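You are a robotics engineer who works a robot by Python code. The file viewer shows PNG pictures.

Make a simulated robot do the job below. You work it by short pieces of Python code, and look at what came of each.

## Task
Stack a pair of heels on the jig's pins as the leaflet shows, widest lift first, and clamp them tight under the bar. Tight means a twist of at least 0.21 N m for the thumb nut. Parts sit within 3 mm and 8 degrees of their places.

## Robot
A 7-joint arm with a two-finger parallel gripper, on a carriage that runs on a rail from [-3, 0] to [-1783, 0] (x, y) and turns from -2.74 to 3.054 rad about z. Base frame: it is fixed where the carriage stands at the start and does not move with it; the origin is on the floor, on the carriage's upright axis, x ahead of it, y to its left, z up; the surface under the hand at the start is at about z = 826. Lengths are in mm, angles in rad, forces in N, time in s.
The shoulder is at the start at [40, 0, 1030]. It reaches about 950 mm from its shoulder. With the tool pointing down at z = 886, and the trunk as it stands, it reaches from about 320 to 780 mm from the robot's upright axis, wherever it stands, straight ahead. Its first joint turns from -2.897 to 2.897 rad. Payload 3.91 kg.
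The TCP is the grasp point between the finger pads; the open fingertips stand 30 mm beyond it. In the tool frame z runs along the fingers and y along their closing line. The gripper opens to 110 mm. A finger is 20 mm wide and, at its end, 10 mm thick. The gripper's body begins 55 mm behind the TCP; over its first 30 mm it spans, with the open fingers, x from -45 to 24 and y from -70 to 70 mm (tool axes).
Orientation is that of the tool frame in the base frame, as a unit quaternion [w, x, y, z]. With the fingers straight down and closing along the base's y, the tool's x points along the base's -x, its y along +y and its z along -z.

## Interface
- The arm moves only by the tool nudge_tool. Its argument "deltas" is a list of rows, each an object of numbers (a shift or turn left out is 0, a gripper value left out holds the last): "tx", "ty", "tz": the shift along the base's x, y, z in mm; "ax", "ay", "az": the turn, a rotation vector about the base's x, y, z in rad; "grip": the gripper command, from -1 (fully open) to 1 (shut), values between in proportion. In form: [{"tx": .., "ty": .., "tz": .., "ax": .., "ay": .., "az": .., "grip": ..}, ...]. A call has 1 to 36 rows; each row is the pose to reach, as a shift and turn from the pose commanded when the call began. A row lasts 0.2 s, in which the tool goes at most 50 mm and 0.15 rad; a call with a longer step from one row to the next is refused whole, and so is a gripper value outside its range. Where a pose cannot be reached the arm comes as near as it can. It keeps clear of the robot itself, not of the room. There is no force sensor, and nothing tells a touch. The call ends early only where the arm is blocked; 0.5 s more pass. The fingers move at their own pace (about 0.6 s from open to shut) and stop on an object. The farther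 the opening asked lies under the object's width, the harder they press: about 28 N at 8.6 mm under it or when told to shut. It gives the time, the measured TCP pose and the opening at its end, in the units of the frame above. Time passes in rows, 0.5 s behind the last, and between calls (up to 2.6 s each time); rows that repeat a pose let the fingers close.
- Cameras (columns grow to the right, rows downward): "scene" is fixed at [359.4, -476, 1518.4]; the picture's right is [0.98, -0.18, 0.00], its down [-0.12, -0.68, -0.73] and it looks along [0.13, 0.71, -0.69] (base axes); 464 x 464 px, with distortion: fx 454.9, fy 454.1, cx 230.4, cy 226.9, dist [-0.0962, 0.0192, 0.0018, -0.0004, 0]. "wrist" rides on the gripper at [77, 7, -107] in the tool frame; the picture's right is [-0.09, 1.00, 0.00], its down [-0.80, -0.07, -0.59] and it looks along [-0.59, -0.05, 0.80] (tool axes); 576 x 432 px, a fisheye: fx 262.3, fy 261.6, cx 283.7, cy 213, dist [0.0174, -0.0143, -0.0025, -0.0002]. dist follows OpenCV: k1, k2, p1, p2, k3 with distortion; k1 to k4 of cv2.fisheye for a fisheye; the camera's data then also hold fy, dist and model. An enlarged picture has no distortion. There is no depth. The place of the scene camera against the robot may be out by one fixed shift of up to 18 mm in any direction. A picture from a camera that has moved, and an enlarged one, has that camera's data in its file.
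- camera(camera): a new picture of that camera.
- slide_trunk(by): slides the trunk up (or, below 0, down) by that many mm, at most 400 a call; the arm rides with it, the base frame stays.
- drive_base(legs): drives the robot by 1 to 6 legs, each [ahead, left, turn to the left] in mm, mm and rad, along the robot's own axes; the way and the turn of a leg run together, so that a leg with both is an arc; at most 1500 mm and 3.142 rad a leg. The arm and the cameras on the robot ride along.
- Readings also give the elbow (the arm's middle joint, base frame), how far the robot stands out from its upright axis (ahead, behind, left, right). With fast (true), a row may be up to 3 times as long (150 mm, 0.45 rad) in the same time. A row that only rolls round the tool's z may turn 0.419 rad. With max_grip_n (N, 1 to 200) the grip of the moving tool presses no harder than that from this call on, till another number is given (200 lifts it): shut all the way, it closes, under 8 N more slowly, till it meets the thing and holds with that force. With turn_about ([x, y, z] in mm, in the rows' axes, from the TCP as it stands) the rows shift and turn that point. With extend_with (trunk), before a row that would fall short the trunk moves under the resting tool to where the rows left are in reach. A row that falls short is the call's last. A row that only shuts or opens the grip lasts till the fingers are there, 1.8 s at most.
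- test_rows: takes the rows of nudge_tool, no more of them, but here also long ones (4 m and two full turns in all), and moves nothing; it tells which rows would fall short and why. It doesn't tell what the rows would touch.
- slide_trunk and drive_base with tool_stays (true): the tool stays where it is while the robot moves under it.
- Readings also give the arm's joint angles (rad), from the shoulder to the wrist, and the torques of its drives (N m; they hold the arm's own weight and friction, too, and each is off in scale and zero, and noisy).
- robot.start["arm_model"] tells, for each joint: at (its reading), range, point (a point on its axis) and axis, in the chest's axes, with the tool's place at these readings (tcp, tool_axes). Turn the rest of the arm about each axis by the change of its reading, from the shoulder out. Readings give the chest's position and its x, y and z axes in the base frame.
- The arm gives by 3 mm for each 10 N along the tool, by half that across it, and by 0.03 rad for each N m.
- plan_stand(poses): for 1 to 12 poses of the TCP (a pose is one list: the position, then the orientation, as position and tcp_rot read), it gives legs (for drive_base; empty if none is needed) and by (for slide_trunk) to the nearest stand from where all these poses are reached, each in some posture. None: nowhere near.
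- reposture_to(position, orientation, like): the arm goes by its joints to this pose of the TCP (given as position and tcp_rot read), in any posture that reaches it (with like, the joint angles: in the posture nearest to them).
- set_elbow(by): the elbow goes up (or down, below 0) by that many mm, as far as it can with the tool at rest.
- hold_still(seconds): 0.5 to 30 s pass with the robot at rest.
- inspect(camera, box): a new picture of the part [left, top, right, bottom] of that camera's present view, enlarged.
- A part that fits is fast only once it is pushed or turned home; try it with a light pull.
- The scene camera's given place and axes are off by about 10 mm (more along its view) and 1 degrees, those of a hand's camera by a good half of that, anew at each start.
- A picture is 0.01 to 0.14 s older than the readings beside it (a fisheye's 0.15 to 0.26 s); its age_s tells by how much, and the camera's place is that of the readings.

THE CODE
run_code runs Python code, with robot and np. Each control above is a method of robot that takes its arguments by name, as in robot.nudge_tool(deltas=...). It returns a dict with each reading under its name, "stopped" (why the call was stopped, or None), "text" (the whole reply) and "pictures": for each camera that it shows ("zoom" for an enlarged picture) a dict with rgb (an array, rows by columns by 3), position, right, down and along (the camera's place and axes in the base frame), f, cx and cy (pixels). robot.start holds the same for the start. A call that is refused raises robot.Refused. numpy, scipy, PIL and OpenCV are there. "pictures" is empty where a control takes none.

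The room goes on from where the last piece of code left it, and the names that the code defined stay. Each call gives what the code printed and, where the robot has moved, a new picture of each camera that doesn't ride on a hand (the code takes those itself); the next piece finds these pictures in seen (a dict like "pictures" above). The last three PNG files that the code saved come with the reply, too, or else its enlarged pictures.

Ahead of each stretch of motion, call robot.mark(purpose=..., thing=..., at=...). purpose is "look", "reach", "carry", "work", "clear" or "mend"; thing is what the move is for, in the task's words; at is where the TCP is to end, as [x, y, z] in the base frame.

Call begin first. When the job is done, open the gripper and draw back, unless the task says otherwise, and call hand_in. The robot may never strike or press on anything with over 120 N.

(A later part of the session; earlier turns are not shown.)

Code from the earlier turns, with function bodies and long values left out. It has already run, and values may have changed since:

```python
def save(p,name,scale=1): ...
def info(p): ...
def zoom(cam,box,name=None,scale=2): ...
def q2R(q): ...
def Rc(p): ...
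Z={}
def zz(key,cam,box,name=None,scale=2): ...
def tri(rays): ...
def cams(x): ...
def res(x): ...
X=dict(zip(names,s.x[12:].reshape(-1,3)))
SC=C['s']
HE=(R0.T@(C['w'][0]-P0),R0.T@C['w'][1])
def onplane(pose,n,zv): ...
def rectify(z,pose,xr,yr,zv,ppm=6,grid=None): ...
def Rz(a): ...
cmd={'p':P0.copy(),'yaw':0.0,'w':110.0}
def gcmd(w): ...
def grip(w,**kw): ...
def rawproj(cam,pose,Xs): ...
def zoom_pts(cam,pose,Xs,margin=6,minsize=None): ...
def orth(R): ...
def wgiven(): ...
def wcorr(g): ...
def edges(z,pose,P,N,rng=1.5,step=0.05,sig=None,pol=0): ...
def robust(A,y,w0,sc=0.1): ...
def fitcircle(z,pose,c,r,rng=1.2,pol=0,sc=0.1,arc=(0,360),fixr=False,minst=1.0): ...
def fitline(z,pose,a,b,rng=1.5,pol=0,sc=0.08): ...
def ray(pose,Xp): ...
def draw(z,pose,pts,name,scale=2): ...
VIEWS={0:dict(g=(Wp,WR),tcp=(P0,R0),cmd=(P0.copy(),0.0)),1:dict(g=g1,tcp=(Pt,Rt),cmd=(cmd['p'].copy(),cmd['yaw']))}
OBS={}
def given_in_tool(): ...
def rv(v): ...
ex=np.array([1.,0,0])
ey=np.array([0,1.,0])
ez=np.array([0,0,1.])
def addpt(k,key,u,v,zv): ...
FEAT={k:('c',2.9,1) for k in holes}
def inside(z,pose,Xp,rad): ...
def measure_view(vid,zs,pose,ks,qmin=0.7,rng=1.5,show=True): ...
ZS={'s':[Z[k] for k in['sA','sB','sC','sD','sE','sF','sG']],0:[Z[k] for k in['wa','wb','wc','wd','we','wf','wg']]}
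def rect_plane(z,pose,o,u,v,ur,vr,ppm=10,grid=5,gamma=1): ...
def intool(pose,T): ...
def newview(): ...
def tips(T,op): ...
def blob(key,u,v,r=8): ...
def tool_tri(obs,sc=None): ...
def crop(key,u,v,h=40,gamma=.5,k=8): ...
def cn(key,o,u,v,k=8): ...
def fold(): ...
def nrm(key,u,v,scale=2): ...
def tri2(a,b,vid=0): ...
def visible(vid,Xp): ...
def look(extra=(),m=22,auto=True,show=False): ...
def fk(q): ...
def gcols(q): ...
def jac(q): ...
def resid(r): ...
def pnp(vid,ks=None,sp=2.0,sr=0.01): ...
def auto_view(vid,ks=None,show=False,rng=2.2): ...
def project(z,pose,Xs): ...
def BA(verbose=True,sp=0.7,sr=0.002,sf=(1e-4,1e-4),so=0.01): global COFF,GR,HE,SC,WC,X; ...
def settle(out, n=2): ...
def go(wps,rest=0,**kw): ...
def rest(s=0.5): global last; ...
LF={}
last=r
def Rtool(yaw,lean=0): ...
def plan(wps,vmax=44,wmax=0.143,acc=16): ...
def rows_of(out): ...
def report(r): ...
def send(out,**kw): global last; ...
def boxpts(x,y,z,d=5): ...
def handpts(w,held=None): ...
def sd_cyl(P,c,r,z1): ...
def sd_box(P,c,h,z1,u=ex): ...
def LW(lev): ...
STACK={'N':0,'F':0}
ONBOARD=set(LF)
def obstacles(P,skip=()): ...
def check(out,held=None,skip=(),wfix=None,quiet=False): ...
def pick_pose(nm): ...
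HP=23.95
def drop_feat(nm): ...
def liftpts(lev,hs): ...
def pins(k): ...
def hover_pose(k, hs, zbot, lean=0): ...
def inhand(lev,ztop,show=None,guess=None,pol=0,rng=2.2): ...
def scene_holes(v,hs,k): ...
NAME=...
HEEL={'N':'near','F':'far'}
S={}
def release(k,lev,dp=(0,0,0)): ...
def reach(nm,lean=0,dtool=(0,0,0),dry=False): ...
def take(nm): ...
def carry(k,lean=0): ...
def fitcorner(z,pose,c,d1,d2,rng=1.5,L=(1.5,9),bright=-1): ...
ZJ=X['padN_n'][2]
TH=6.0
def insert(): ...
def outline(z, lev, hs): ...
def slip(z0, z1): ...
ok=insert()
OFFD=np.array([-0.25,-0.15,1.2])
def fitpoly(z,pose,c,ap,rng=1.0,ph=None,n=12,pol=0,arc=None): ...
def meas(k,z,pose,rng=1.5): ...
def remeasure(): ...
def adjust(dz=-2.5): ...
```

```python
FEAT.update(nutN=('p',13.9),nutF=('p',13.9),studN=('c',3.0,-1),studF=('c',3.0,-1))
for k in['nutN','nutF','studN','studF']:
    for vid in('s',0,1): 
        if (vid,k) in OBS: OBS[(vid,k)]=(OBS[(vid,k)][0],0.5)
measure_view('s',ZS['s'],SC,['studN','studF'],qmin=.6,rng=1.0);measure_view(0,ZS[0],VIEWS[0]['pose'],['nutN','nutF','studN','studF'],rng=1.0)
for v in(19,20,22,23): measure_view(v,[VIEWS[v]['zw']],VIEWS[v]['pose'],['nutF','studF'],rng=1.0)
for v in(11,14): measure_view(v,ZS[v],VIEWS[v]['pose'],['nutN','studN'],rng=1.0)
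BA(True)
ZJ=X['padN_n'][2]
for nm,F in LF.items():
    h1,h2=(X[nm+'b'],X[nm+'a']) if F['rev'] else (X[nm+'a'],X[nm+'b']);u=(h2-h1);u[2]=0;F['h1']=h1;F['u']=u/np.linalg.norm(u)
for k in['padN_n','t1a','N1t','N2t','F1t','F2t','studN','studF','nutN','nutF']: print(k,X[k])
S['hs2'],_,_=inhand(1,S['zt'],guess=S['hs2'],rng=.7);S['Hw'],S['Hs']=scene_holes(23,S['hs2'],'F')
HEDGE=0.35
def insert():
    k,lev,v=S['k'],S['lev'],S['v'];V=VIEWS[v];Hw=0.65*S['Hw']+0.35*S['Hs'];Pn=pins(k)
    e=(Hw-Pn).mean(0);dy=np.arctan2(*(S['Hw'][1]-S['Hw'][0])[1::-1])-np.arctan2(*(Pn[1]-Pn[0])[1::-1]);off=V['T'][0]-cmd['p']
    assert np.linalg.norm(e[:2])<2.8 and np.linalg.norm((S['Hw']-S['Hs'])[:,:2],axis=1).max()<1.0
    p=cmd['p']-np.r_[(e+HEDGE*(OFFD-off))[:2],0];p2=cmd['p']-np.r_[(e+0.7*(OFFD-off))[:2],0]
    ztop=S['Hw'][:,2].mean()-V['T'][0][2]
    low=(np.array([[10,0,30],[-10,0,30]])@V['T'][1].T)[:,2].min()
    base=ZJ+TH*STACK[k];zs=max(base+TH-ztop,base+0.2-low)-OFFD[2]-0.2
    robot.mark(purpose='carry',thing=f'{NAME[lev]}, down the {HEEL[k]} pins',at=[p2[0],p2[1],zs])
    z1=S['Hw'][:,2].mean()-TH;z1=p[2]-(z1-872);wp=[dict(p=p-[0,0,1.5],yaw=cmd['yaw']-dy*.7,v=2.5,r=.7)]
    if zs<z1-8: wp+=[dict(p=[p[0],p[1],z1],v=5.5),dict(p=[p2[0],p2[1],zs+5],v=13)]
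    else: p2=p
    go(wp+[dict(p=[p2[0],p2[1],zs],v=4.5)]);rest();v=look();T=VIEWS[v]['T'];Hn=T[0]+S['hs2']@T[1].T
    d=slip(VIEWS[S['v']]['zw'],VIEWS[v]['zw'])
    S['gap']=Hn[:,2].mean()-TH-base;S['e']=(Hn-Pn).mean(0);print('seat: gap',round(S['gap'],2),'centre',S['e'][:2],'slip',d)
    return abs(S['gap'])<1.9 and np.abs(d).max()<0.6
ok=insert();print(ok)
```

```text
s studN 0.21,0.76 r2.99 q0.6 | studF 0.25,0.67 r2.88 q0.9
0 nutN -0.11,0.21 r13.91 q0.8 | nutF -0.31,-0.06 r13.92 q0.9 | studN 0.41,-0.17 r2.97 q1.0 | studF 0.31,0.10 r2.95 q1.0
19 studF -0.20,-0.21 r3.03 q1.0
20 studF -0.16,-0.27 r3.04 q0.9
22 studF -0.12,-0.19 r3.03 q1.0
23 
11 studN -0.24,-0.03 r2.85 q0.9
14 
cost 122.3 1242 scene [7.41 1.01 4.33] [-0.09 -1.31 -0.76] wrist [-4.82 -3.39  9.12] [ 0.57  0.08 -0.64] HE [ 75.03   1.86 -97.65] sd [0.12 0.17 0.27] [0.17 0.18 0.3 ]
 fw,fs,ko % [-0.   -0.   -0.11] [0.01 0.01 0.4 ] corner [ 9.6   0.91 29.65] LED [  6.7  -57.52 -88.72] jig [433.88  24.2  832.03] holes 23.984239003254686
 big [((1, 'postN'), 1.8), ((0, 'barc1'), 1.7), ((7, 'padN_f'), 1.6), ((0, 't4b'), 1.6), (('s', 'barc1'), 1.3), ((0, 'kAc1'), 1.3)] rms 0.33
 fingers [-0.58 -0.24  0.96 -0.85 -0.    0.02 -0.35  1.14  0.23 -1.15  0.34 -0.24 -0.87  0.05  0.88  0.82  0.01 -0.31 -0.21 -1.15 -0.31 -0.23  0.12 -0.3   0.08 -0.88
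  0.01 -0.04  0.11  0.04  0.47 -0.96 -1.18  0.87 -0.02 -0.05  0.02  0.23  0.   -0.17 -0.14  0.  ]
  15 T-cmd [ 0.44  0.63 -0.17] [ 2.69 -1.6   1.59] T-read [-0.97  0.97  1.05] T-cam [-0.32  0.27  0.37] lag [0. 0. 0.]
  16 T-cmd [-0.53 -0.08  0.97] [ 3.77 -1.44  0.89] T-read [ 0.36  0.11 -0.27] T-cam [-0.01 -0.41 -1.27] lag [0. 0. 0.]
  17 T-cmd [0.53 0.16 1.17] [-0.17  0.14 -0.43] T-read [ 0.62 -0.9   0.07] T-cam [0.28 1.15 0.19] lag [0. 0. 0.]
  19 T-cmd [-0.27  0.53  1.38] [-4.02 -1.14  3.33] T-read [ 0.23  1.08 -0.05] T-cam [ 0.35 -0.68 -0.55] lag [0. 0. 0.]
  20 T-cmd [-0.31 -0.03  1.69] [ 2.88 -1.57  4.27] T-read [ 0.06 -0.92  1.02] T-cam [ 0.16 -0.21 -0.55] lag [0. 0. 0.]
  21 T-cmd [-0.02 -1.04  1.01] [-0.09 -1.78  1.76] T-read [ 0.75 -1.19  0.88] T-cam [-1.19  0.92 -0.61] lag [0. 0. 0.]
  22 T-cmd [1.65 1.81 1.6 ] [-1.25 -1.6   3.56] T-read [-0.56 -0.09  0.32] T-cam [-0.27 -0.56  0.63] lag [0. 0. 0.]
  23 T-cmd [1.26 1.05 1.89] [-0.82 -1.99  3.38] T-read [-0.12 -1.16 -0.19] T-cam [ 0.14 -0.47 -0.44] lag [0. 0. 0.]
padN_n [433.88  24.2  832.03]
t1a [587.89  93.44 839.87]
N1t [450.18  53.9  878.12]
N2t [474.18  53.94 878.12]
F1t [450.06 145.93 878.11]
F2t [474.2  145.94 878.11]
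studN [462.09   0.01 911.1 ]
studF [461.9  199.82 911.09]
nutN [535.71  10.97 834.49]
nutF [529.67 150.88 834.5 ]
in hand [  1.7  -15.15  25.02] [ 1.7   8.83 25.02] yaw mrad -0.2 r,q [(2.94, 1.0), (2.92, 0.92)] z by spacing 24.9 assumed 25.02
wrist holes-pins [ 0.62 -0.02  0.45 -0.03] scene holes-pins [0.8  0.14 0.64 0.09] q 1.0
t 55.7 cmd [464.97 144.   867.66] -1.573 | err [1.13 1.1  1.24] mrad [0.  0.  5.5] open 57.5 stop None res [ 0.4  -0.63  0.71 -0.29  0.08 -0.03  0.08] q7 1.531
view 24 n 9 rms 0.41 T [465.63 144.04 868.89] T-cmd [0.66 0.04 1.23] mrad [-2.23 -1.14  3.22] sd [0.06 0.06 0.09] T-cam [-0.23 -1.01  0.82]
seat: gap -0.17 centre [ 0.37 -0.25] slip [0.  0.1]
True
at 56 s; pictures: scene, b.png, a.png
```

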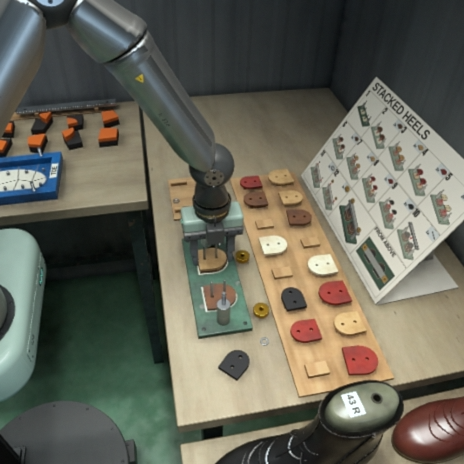

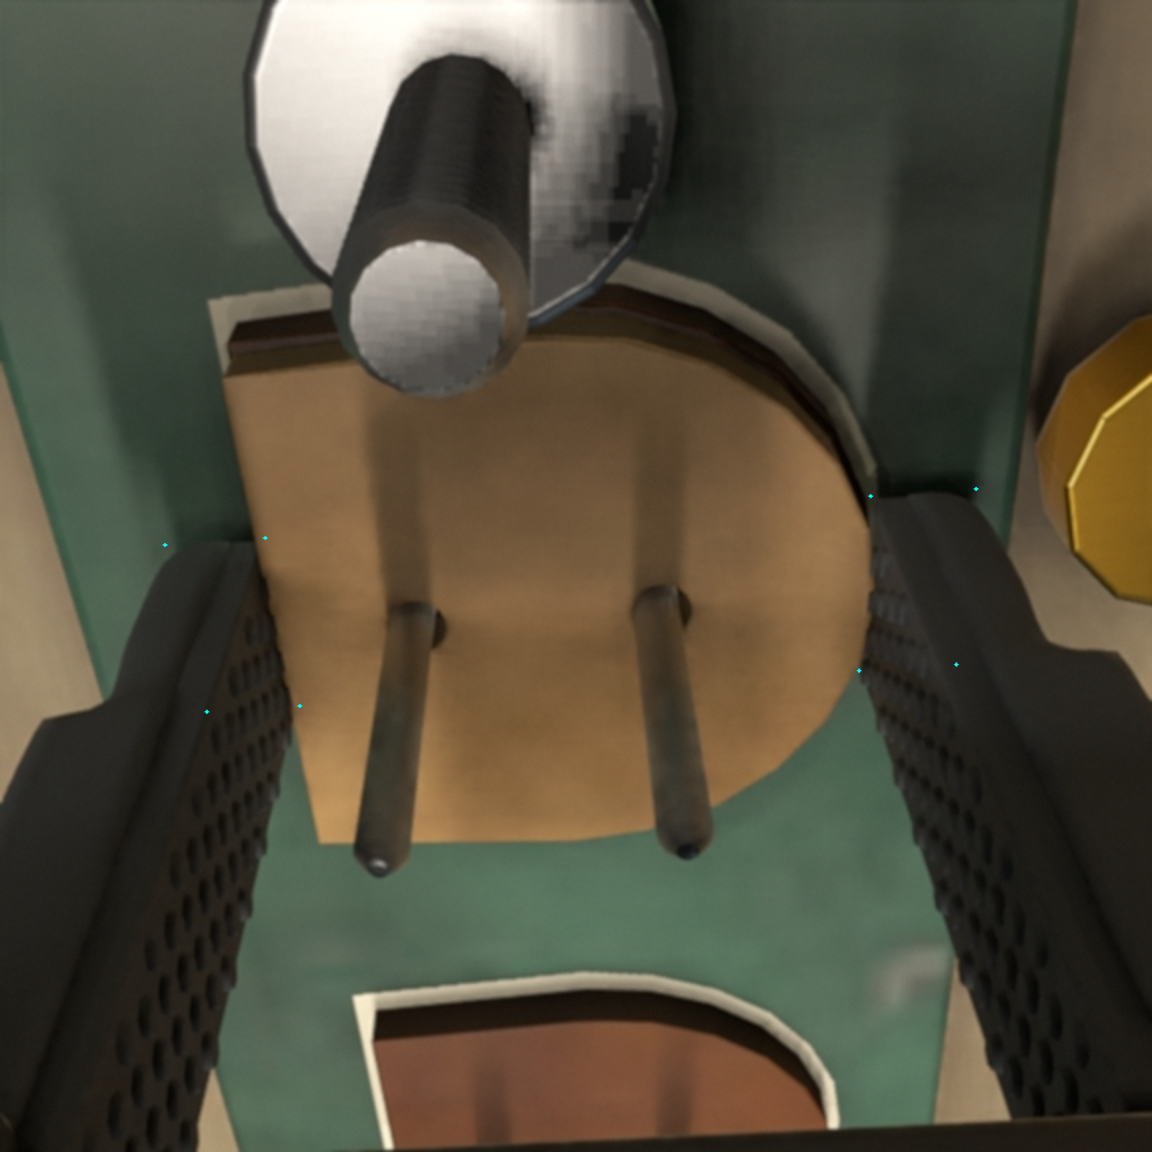

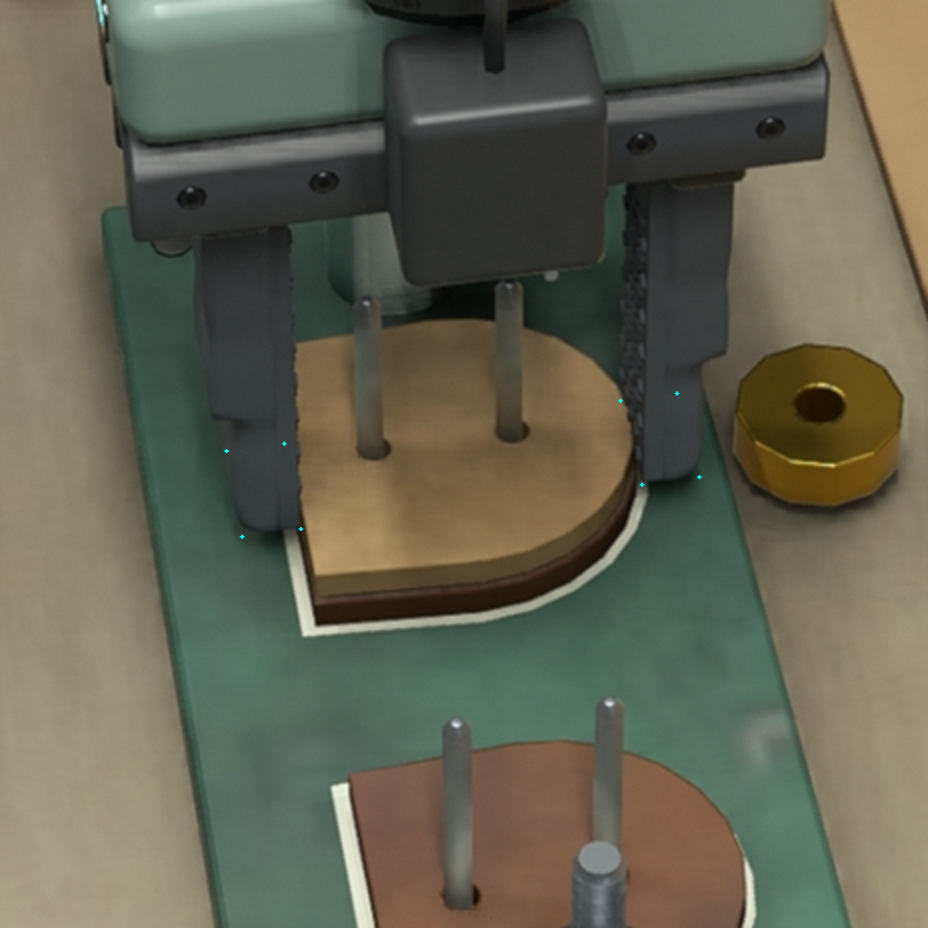

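```python
OFF=np.array([-0.4,0.1,1.1]);OFFH=np.array([0.3,0.4,1.5]);OFFD=np.array([0,0,1.2])
release('F',1)
for ln in(-0.06,-0.1,-0.14,-0.18):
    print(ln);reach('t2',lean=ln,dtool=(2,0,0),dry=True)
```

```text
t 56.8 cmd [464.97 144.   867.66] -1.573 | err [1.23 1.1  1.34] mrad [-0.  -2.8  5.5] open 66.7 stop None res [ 0.38 -0.14  0.77 -0.12  0.03  0.03  0.08] q7 1.531
-0.06
rows 29 clear [('stackF', (2.0, 0)), ('t2', (3.6, 27)), ('r1', (8.4, 27)), ('F1t', (14.6, 5))]
every row is in reach
-0.1
rows 29 clear [('stackF', (2.0, 0)), ('t2', (3.6, 27)), ('r1', (8.4, 28)), ('F1t', (14.6, 5))]
every row is in reach
-0.14
rows 29 clear [('stackF', (2.0, 0)), ('t2', (3.6, 27)), ('r1', (8.4, 28)), ('F1t', (14.6, 5))]
every row is in reach
-0.18
rows 29 clear [('stackF', (2.0, 0)), ('t2', (3.6, 27)), ('r1', (8.4, 28)), ('F1t', (14.7, 5))]
every row is in reach
at 57 s; pictures: scene
```

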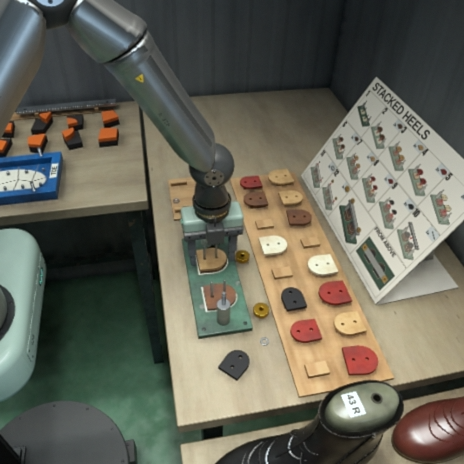

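```python
def inhand(lev,ztop,show=None,guess=None,pol=0,rng=2.2):
    Rl=rv([0,cmd['lean'],0]);ps=(Rl@HE[0],Rl@HE[1])
    L,W=LW(lev);g=guess@Rl.T if guess is not None else np.array([[0,-L/2+14,ztop],[0,-L/2+14+HP,ztop]],float);g=g.copy();g[:,2]=ztop
    z=zoom_pts('wrist',ps,np.vstack([g+[5,-5,0],g+[-5,5,0]]),6);hs=[];qs=[]
    for h in g:
        c=h
        if rng>1: c,r_,q=fitcircle(z,ps,h,2.92,rng,pol=1)
        c,r_,q=fitcircle(z,ps,c,2.92,0.7,pol=pol);hs.append(c);qs.append((round(float(r_),2),round(float(q),2)))
    hs=np.array(hs);k=HP/np.linalg.norm(hs[1]-hs[0]);zs=ps[0][2]+(ztop-ps[0][2])*k
    print('in hand',hs[0],hs[1],'yaw mrad',round(1000*np.arctan2(*(hs[1]-hs[0])[:2]),1),'r,q',qs,'z by spacing',round(zs,2),'assumed',round(ztop,2))
    if show:
        a=np.linspace(0,2*np.pi,10)[:,None];draw(z,ps,np.vstack([h+2.92*np.c_[np.cos(a),np.sin(a),0*a] for h in hs]),show,1)
    return hs@Rl,zs,qs
HP=23.98
_lp=liftpts
def liftpts(lev,hs):
    Rl=rv([0,cmd['lean'],0]);return _lp(lev,hs@Rl.T)@Rl
def take(nm):
    F=LF[nm];lev=F['lev'];L,W=LW(lev)
    grip(L-9);drop_feat(nm);v=newview();auto_view(v);T=VIEWS[v]['T'];zt=T[0][2]-F['h1'][2]
    Hw=np.array([F['h1'],F['h1']+HP*F['u']]);g=(Hw-T[0])@T[1];g[:,1]+=(-L/2+14)-g[0,1]
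    hs,zs,qs=inhand(lev,zt,guess=g)
    if VIEWS[v].get('n',0)<4 or VIEWS[v]['sd'][2]>0.25:
        w=0.7 if VIEWS[v].get('n',0)>=3 else 1.0;zt=zt+(zs-zt)*w;hs,zs,qs=inhand(lev,zt,guess=hs,rng=1.2)
    S.update(nm=nm,lev=lev,hs=hs,zt=zt,L=L)
    assert abs(last['opening']-(L-0.9))<1.2,'opening';assert min(q for _,q in qs)>.7 and abs(zs-zt)<0.9
def carry(k):
    lean=cmd['lean'];lev,hs,L=S['lev'],S['hs'],S['L'];p,yaw=hover_pose(k,hs,885.0,lean);p=p-OFFH;p0=cmd['p'].copy();best=None
    for zz_,xm in[(8,45),(8,65),(14,80),(30,80),(45,60)]:
        a=np.array([p0[0],p0[1],905.]);b=np.array([p[0]+xm,p[1],p[2]+zz_]);rest_=max(0,min(1,xm/(xm+np.linalg.norm(b-a))))*(0.5 if zz_<20 else 1)
        out=plan([dict(p=a,r=22,v=28),dict(p=b,yaw=yaw+(cmd['yaw']-yaw)*rest_*.3,r=40),dict(p=p+[5,0,1],yaw=yaw,v=24),dict(p=p,v=6)])
        if check(out,liftpts(lev,hs),skip=list(ONBOARD)+[k+'1t',k+'2t'],wfix=L,quiet=True)>8 and check(out,liftpts(lev,hs),wfix=L,quiet=True)>1.5: best=out;break
    if best is None: check(out,liftpts(lev,hs),wfix=L);raise RuntimeError('no path')
    check(best,liftpts(lev,hs),wfix=L);t=robot.test_rows(deltas=rows_of(best[:36]))['text'];assert 'every row' in t,t
    robot.mark(purpose='carry',thing=f'{NAME[lev]}, onto the {HEEL[k]} pins',at=list(p));send(best);rest()
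    v=look();hs2,zs,qs=inhand(lev,S['zt'],guess=hs,rng=.7);S.update(v=v,k=k,hs2=hs2);S['Hw'],S['Hs']=scene_holes(v,hs2,k)
reach('t2',lean=-0.1,dtool=(2,0,0));rest();v=look(show=True);print(last['joint angles'])
T=VIEWS[v]['T'];print('tips',tips(T,66)[:,2])
```

```text
rows 29 clear [('stackF', (2.0, 0)), ('t2', (3.6, 27)), ('r1', (8.4, 28)), ('F1t', (14.6, 5))]
t 63.0 cmd [678.35 389.5  864.24] 1.624 | err [-0.65 -0.5   1.26] mrad [-3.7 -2.8  0.1] open 66.7 stop None res [ 0.73 -0.71  0.88  0.1   0.06 -0.09  0.12] q7 -1.04
25 t2a 0.02,-0.05 r2.94 q1.0 | t2b 0.03,0.02 r2.93 q0.9 | t3a -0.07,0.01 r2.95 q1.0 | t3b -0.03,0.06 r2.94 q1.0 | b4a 0.05,-0.07 r2.89 q1.0 | b4b 0.03,-0.07 r2.94 q0.9 | r1a 0.00,0.02 r2.94 q1.0 | r1b -0.01,0.04 r2.95 q0.9 | barB(X) -0.56,-0.49 r4.32 q0.6
view 25 n 8 rms 0.39 T [678.09 390.51 864.2 ] T-cmd [-0.26  1.01 -0.04] mrad [93.31 -0.08  0.93] sd [0.06 0.08 0.11] T-cam [-0.79  0.12  1.01]
[-0.452, 1.405, 0.365, 0.428, -0.288, 1.285, -1.04]
tips [835.43 835.48 835.09 835.04 833.57 833.62 833.23 833.18]
at 63 s; pictures: scene, b.png, a.png
```

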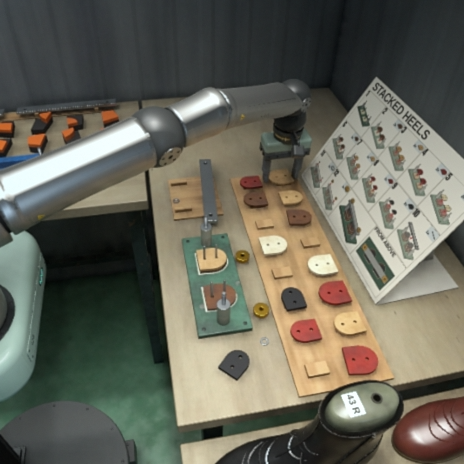

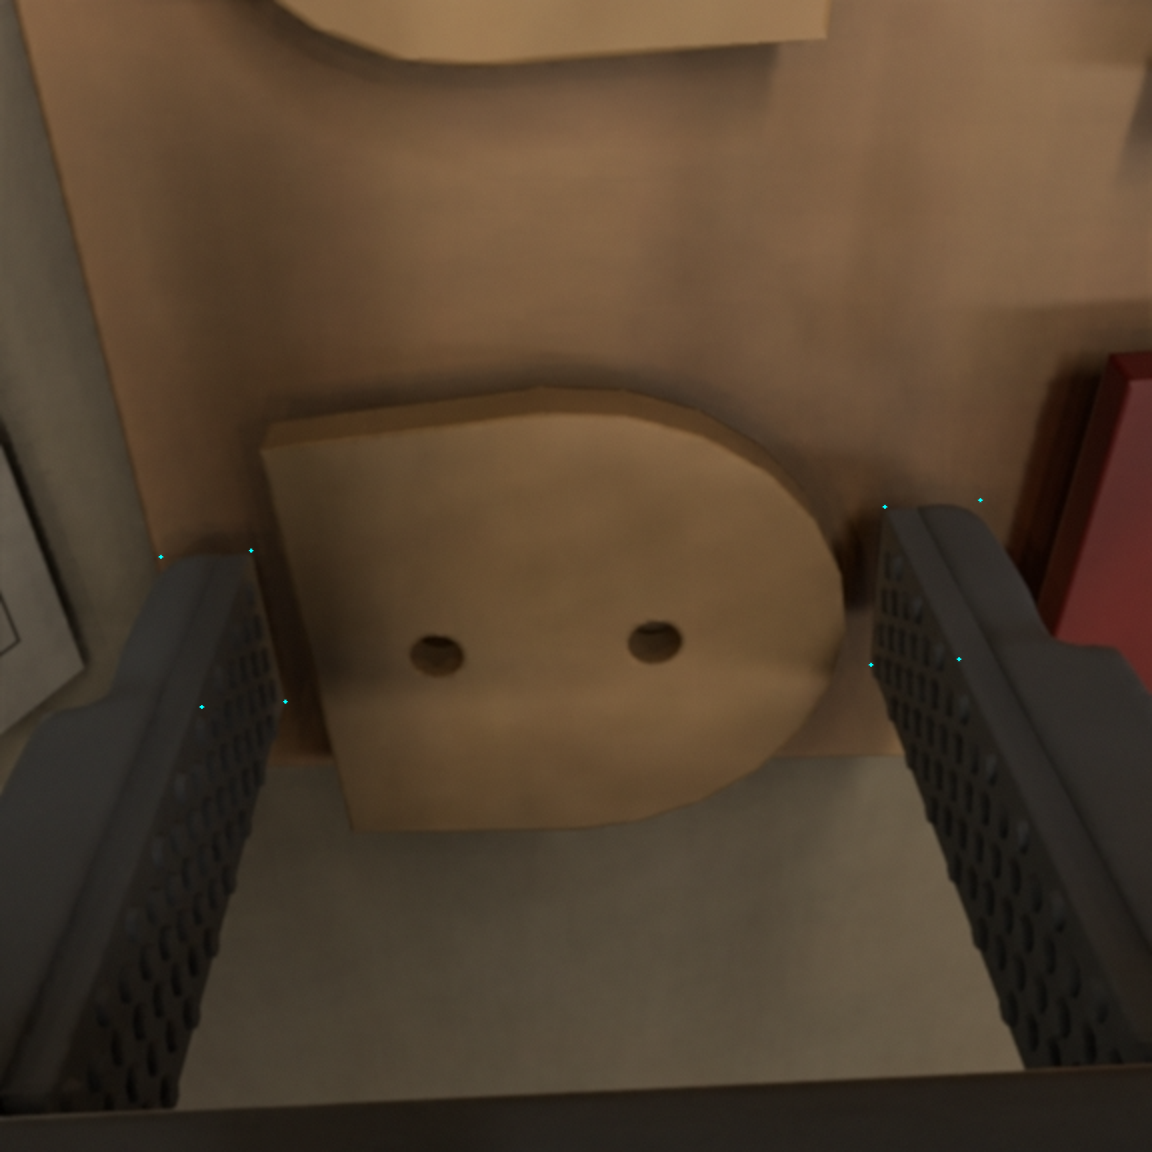

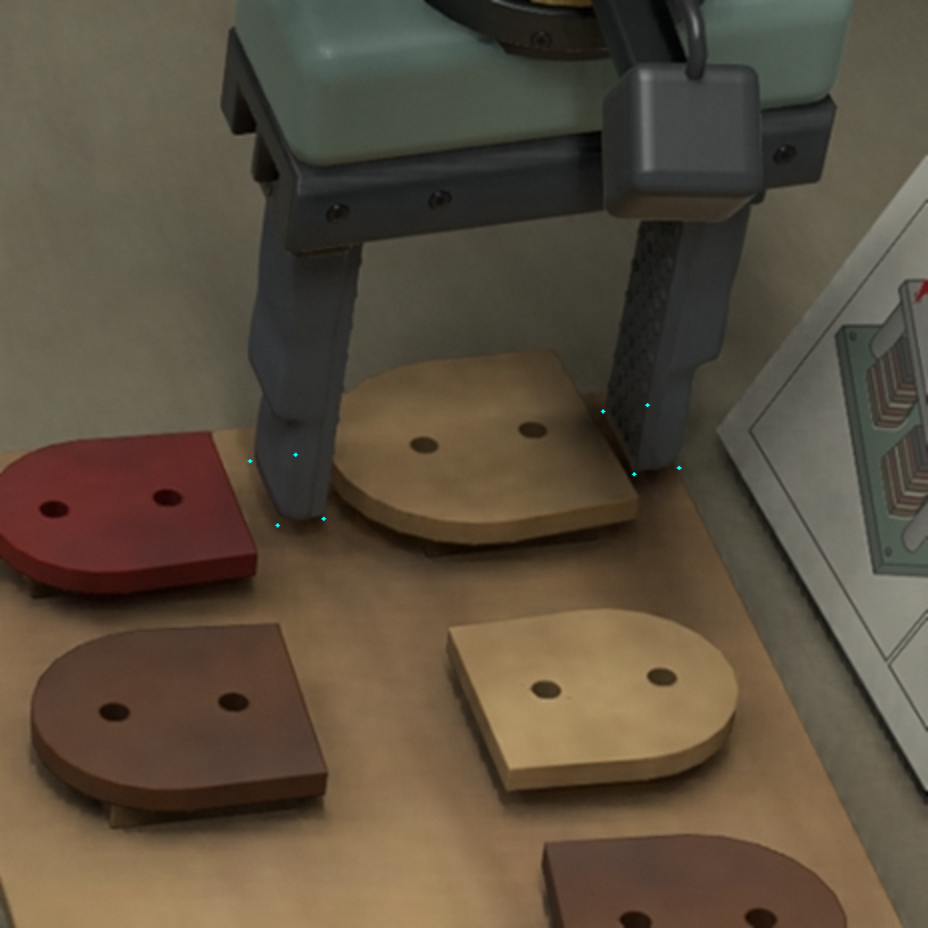

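```python
take('t2');carry('N')
```

```text
t 64.0 cmd [678.35 389.5  864.24] 1.624 | err [-0.55 -0.6   1.36] mrad [-3.7 -2.8  0.1] open 57.7 stop None res [ 0.49 -0.37  0.82 -0.23  0.13  0.01  0.05] q7 -1.04
view 26 n 6 rms 0.38 T [678.11 390.54 864.15] T-cmd [-0.24  1.04 -0.09] mrad [92.95  1.8   0.72] sd [0.13 0.09 0.37] T-cam [-0.59  0.19  1.  ]
in hand [ -4.31 -15.31  24.26] [-4.23  8.64 24.26] yaw mrad 3.1 r,q [(2.93, 0.94), (2.94, 1.0)] z by spacing 24.38 assumed 24.26
in hand [ -4.36 -15.32  24.34] [-4.29  8.65 24.34] yaw mrad 3.0 r,q [(2.93, 0.94), (2.95, 1.0)] z by spacing 24.39 assumed 24.34
rows 27 clear [('N1t', (3.2, 26)), ('N2t', (4.3, 25)), ('r1', (12.4, 0)), ('postN', (13.8, 26))]
t 69.7 cmd [465.22  57.84 913.84] -1.572 | err [-0.52 -0.14  1.56] mrad [-0.4  1.6  5.7] open 57.7 stop None res [ 0.5  -0.22  0.52 -0.91 -0.1   0.14  0.01] q7 1.489
view 27 n 8 rms 0.23 T [464.9   57.49 914.74] T-cmd [-0.32 -0.35  0.89] mrad [-99.46  -0.79   0.96] sd [0.14 0.11 0.25] T-cam [ 0.26 -0.87 -0.46]
in hand [ -4.38 -15.2   24.34] [-4.29  8.79 24.34] yaw mrad 3.7 r,q [(2.94, 0.98), (2.94, 0.98)] z by spacing 24.26 assumed 24.34
wrist holes-pins [-0.46 -0.77 -0.47 -0.73] scene holes-pins [-0.31 -0.15 -0.34 -0.34] q 1.0
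at 70 s; pictures: scene, b.png, a.png
```

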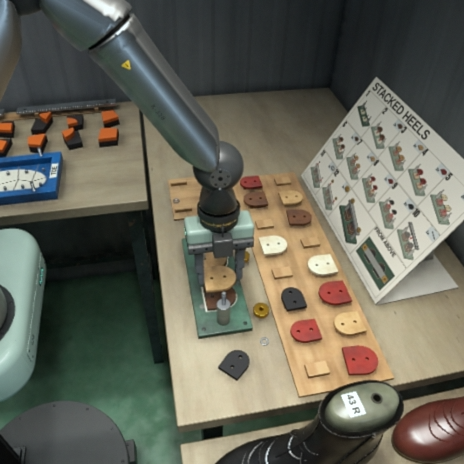

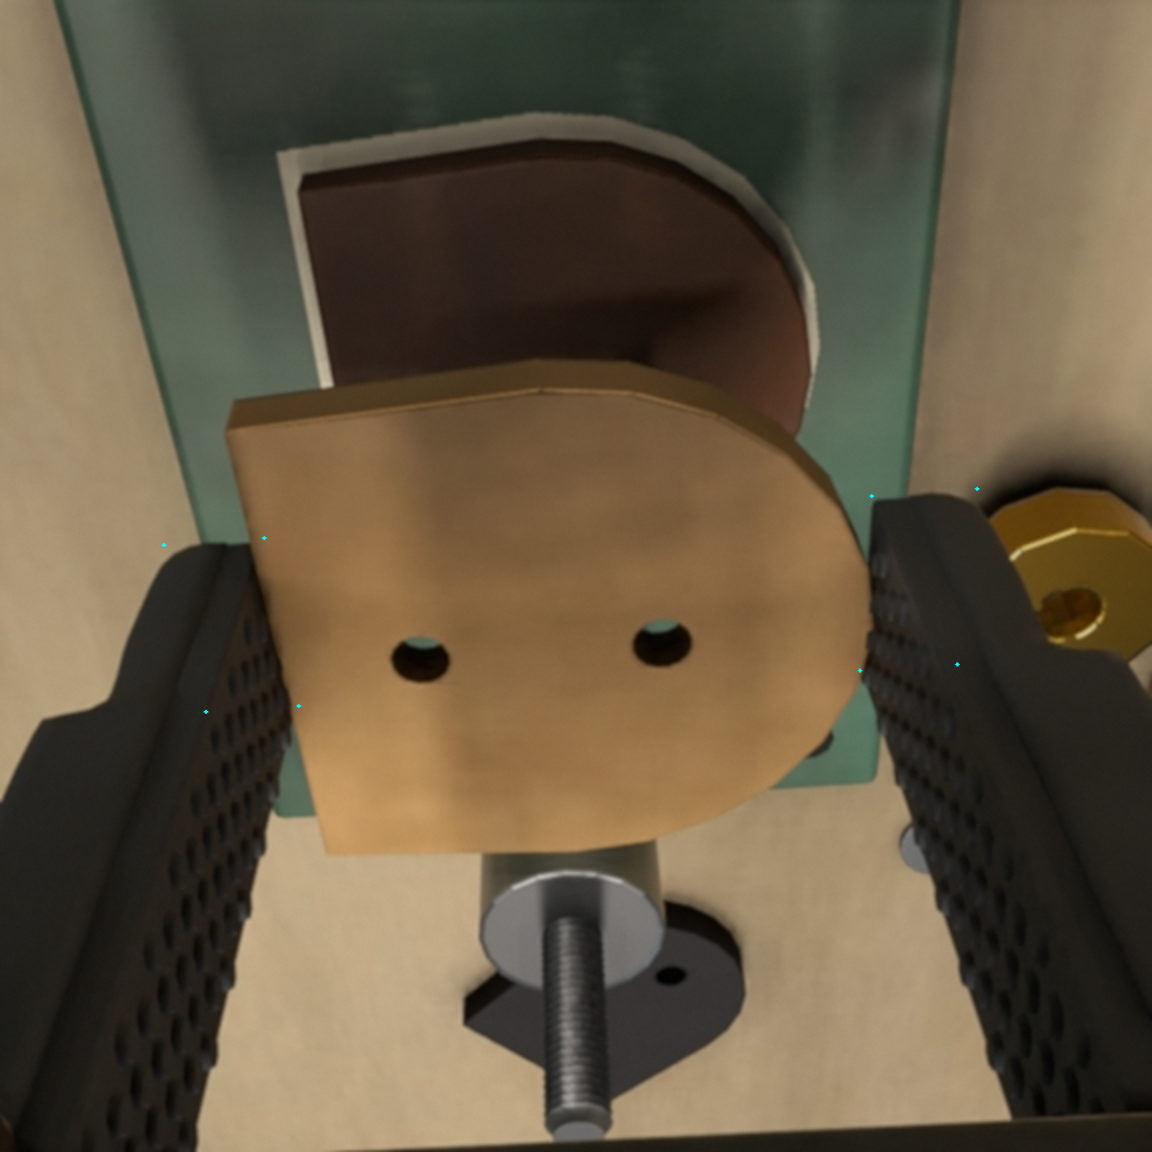

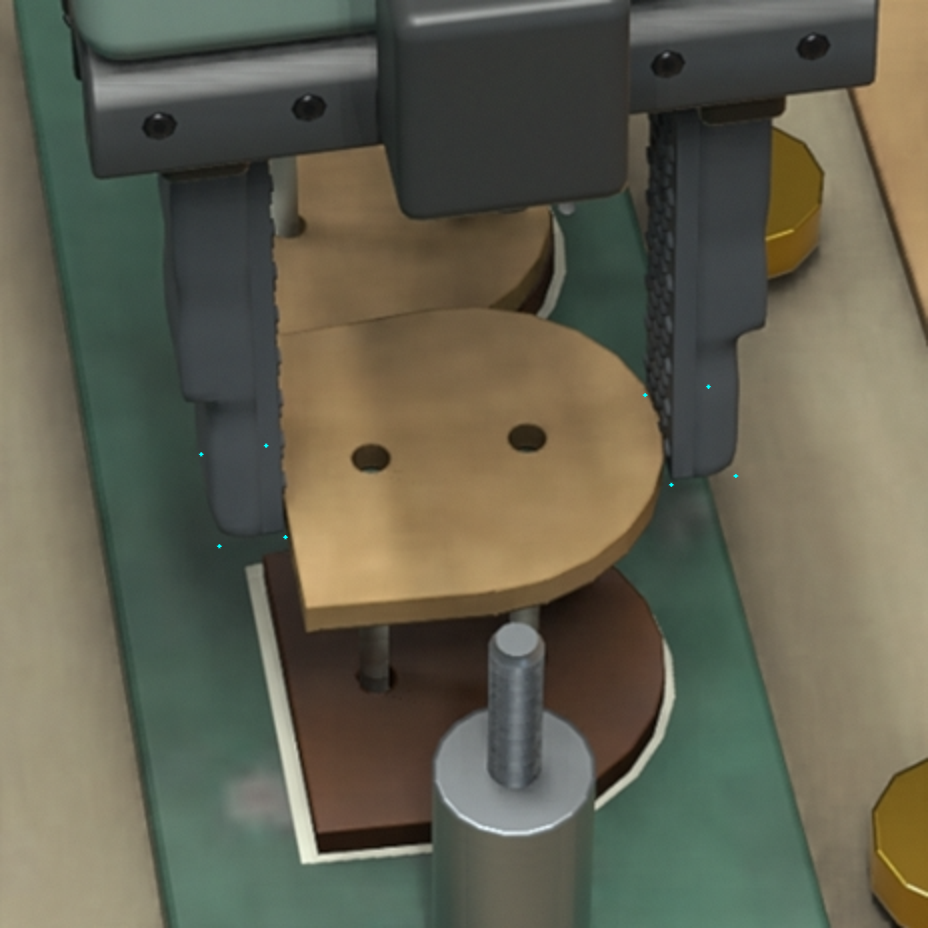

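```python
def finish():
    g=S['gap'];low_ok=True
    release(S['k'],S['lev'],np.array([0,0,-min(g,1.2)]) if g>0.9 and not cmd['lean'] else np.zeros(3))
assert insert();finish()
save(VIEWS[max(VIEWS)]['zs'],'c.png',2)
assert reach('r3');take('r3');carry('N')
```

```text
t 72.0 cmd [465.41  58.17 867.68] -1.574 | err [-0.11 -0.97  0.72] mrad [ 1.   2.6 -1.6] open 57.7 stop None res [ 0.84  0.21  0.88 -0.55 -0.01 -0.19 -0.02] q7 1.45
view 28 n 6 rms 0.69 T [465.58  57.39 868.5 ] T-cmd [ 0.16 -0.78  0.83] mrad [-98.89   0.15  -0.97] sd [0.11 0.08 0.19] T-cam [ 0.28 -0.15  1.25]
seat: gap 0.12 centre [ 0.18 -0.83] slip [-0.1  0. ]
t 73.0 cmd [465.41  58.17 867.68] -1.574 | err [-0.01 -1.07  0.72] mrad [ 2.4  1.2 -1.6] open 66.6 stop None res [-0.31  0.03  0.3  -0.47 -0.06  0.05  0.12] q7 1.45
rows 13 clear [('stackN', (2.4, 0)), ('r3', (3.6, 12)), ('N1t', (11.4, 2)), ('N2t', (14.8, 3))]
t 75.9 cmd [ 679.01 -126.77  863.8 ] -1.693 | err [0.29 0.87 1.1 ] mrad [-1.3  1.5  1.5] open 65.7 stop None res [ 0.07 -1.34  1.36 -0.38  0.09 -0.05  0.05] q7 1.253
t 76.5 cmd [ 679.01 -126.77  863.8 ] -1.693 | err [0.19 0.87 1.5 ] mrad [-1.5 -1.3  1.5] open 56.5 stop None res [ 0.28 -0.5   0.98 -0.47  0.02  0.02  0.05] q7 1.253
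view 29 n 5 rms 0.19 T [ 678.74 -126.06  864.87] T-cmd [-0.27  0.71  1.07] mrad [ 0.7  -1.56 -0.54] sd [0.11 0.18 0.54] T-cam [ 0.15  0.25 -0.66]
in hand [ -0.65 -14.53  24.97] [-0.53  9.45 24.97] yaw mrad 4.9 r,q [(2.95, 1.0), (2.87, 1.0)] z by spacing 24.95 assumed 24.97
in hand [ -0.63 -14.52  24.95] [-0.58  9.44 24.95] yaw mrad 2.3 r,q [(2.94, 1.0), (2.9, 0.98)] z by spacing 25.05 assumed 24.95
rows 11 clear [('N1t', (3.2, 10)), ('N2t', (4.4, 9)), ('postN', (13.1, 8)), ('boot', (16.1, 0))]
t 79.1 cmd [464.42  54.12 914.45] -1.572 | err [-2.02  0.28 -0.25] mrad [-1.4  4.2 -3.4] open 56.5 stop None res [ 0.87 -0.67  1.09 -0.43  0.1   0.01  0.04] q7 1.37
view 30 n 10 rms 0.34 T [463.2   52.74 914.34] T-cmd [-1.22 -1.38 -0.11] mrad [-0.09  2.94 -3.41] sd [0.1  0.11 0.17] T-cam [ 0.95 -0.68 -0.99]
in hand [ -0.6  -14.44  24.95] [-0.51  9.48 24.95] yaw mrad 3.6 r,q [(2.94, 1.0), (2.89, 0.98)] z by spacing 25.22 assumed 24.95
wrist holes-pins [-1.49 -1.7  -1.57 -1.74] scene holes-pins [-1.28 -1.76 -1.36 -1.93] q 0.9
at 80 s; pictures: scene, c.png, b.png, a.png
```

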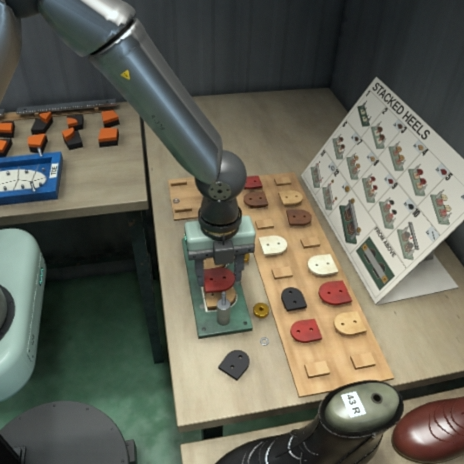

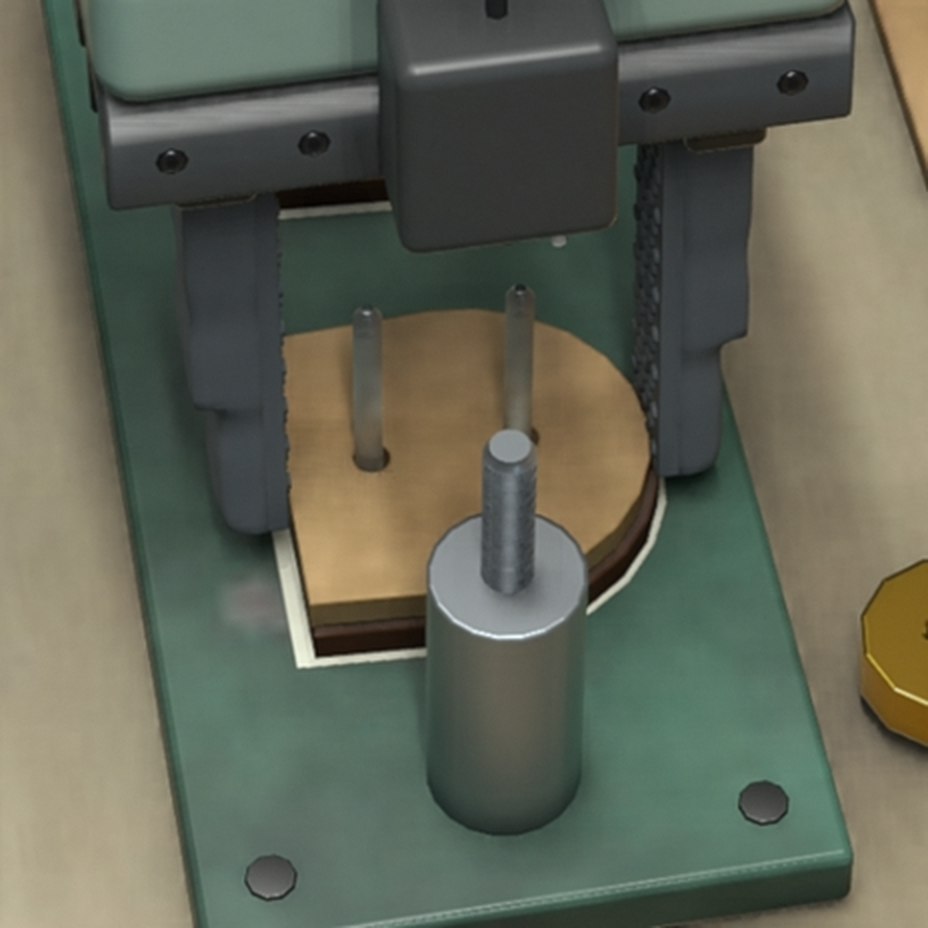

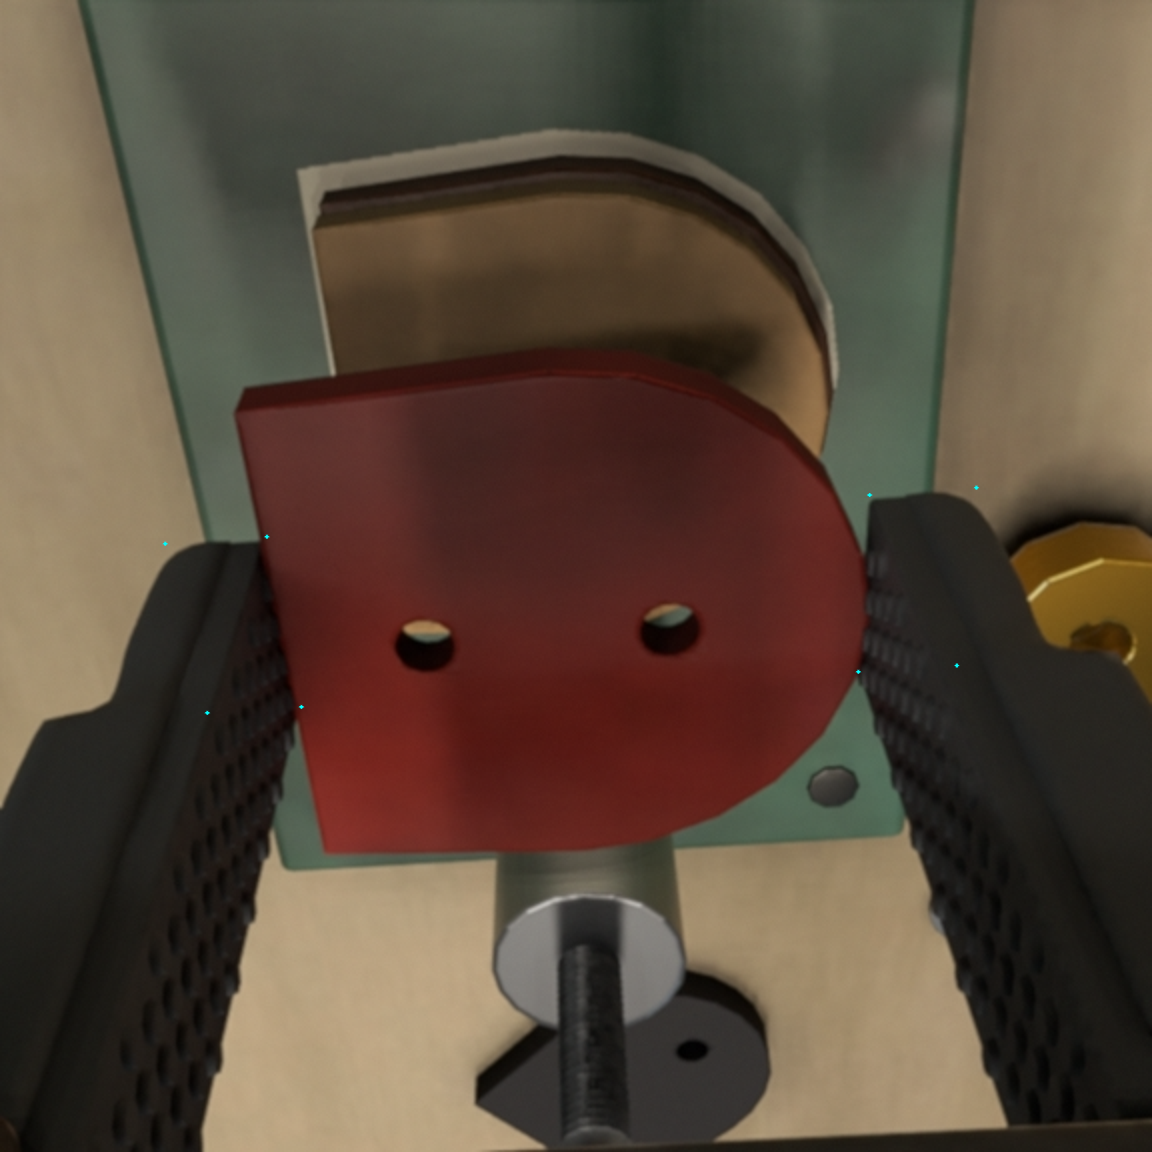

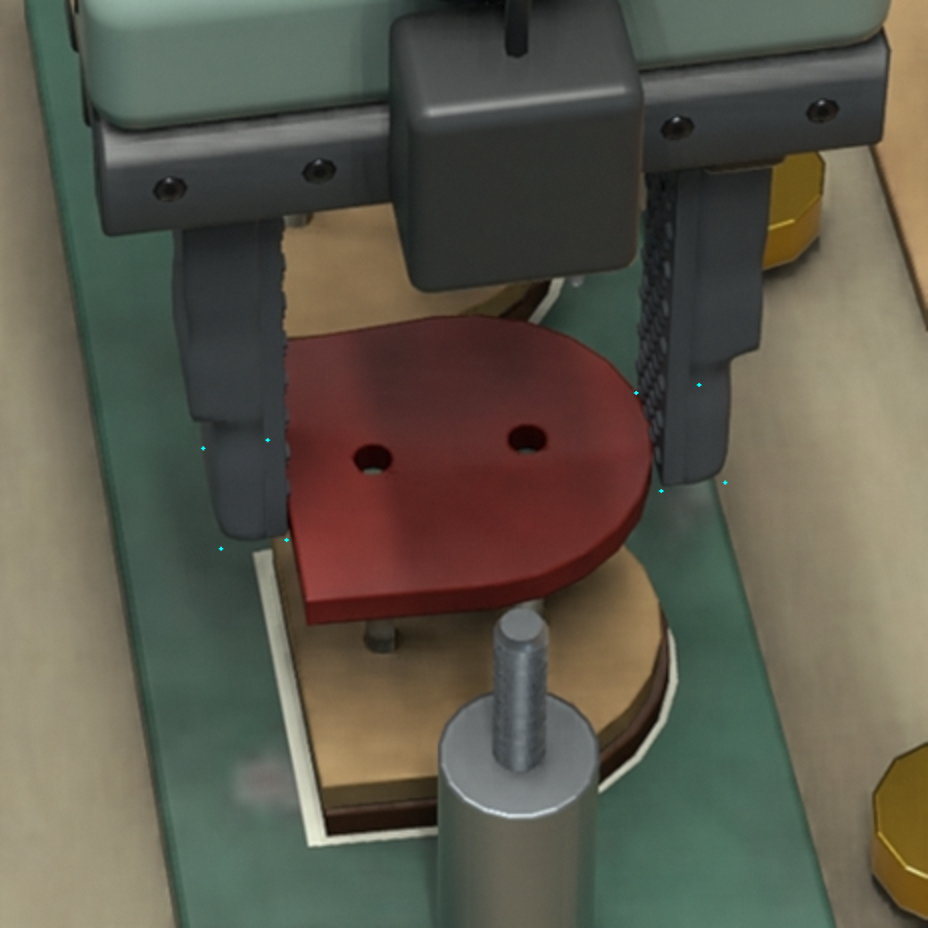

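```python
OFFH=np.array([0,0,1.0])
ok=insert();print(ok)
```

```text
t 81.0 cmd [465.03  54.92 873.58] -1.57 | err [-0.63  0.38  1.52] mrad [-1.4  1.4  0.8] open 56.5 stop None res [ 0.09  0.    1.45 -0.49  0.12 -0.18  0.03] q7 1.319
view 31 n 7 rms 0.19 T [465.2   55.29 874.9 ] T-cmd [0.17 0.37 1.32] mrad [-0.84  1.02  2.31] sd [0.1  0.11 0.19] T-cam [-0.22  2.1   0.82]
seat: gap -0.09 centre [0.51 0.79] slip [0.  1.9]
False
at 81 s; pictures: scene, b.png, a.png
```

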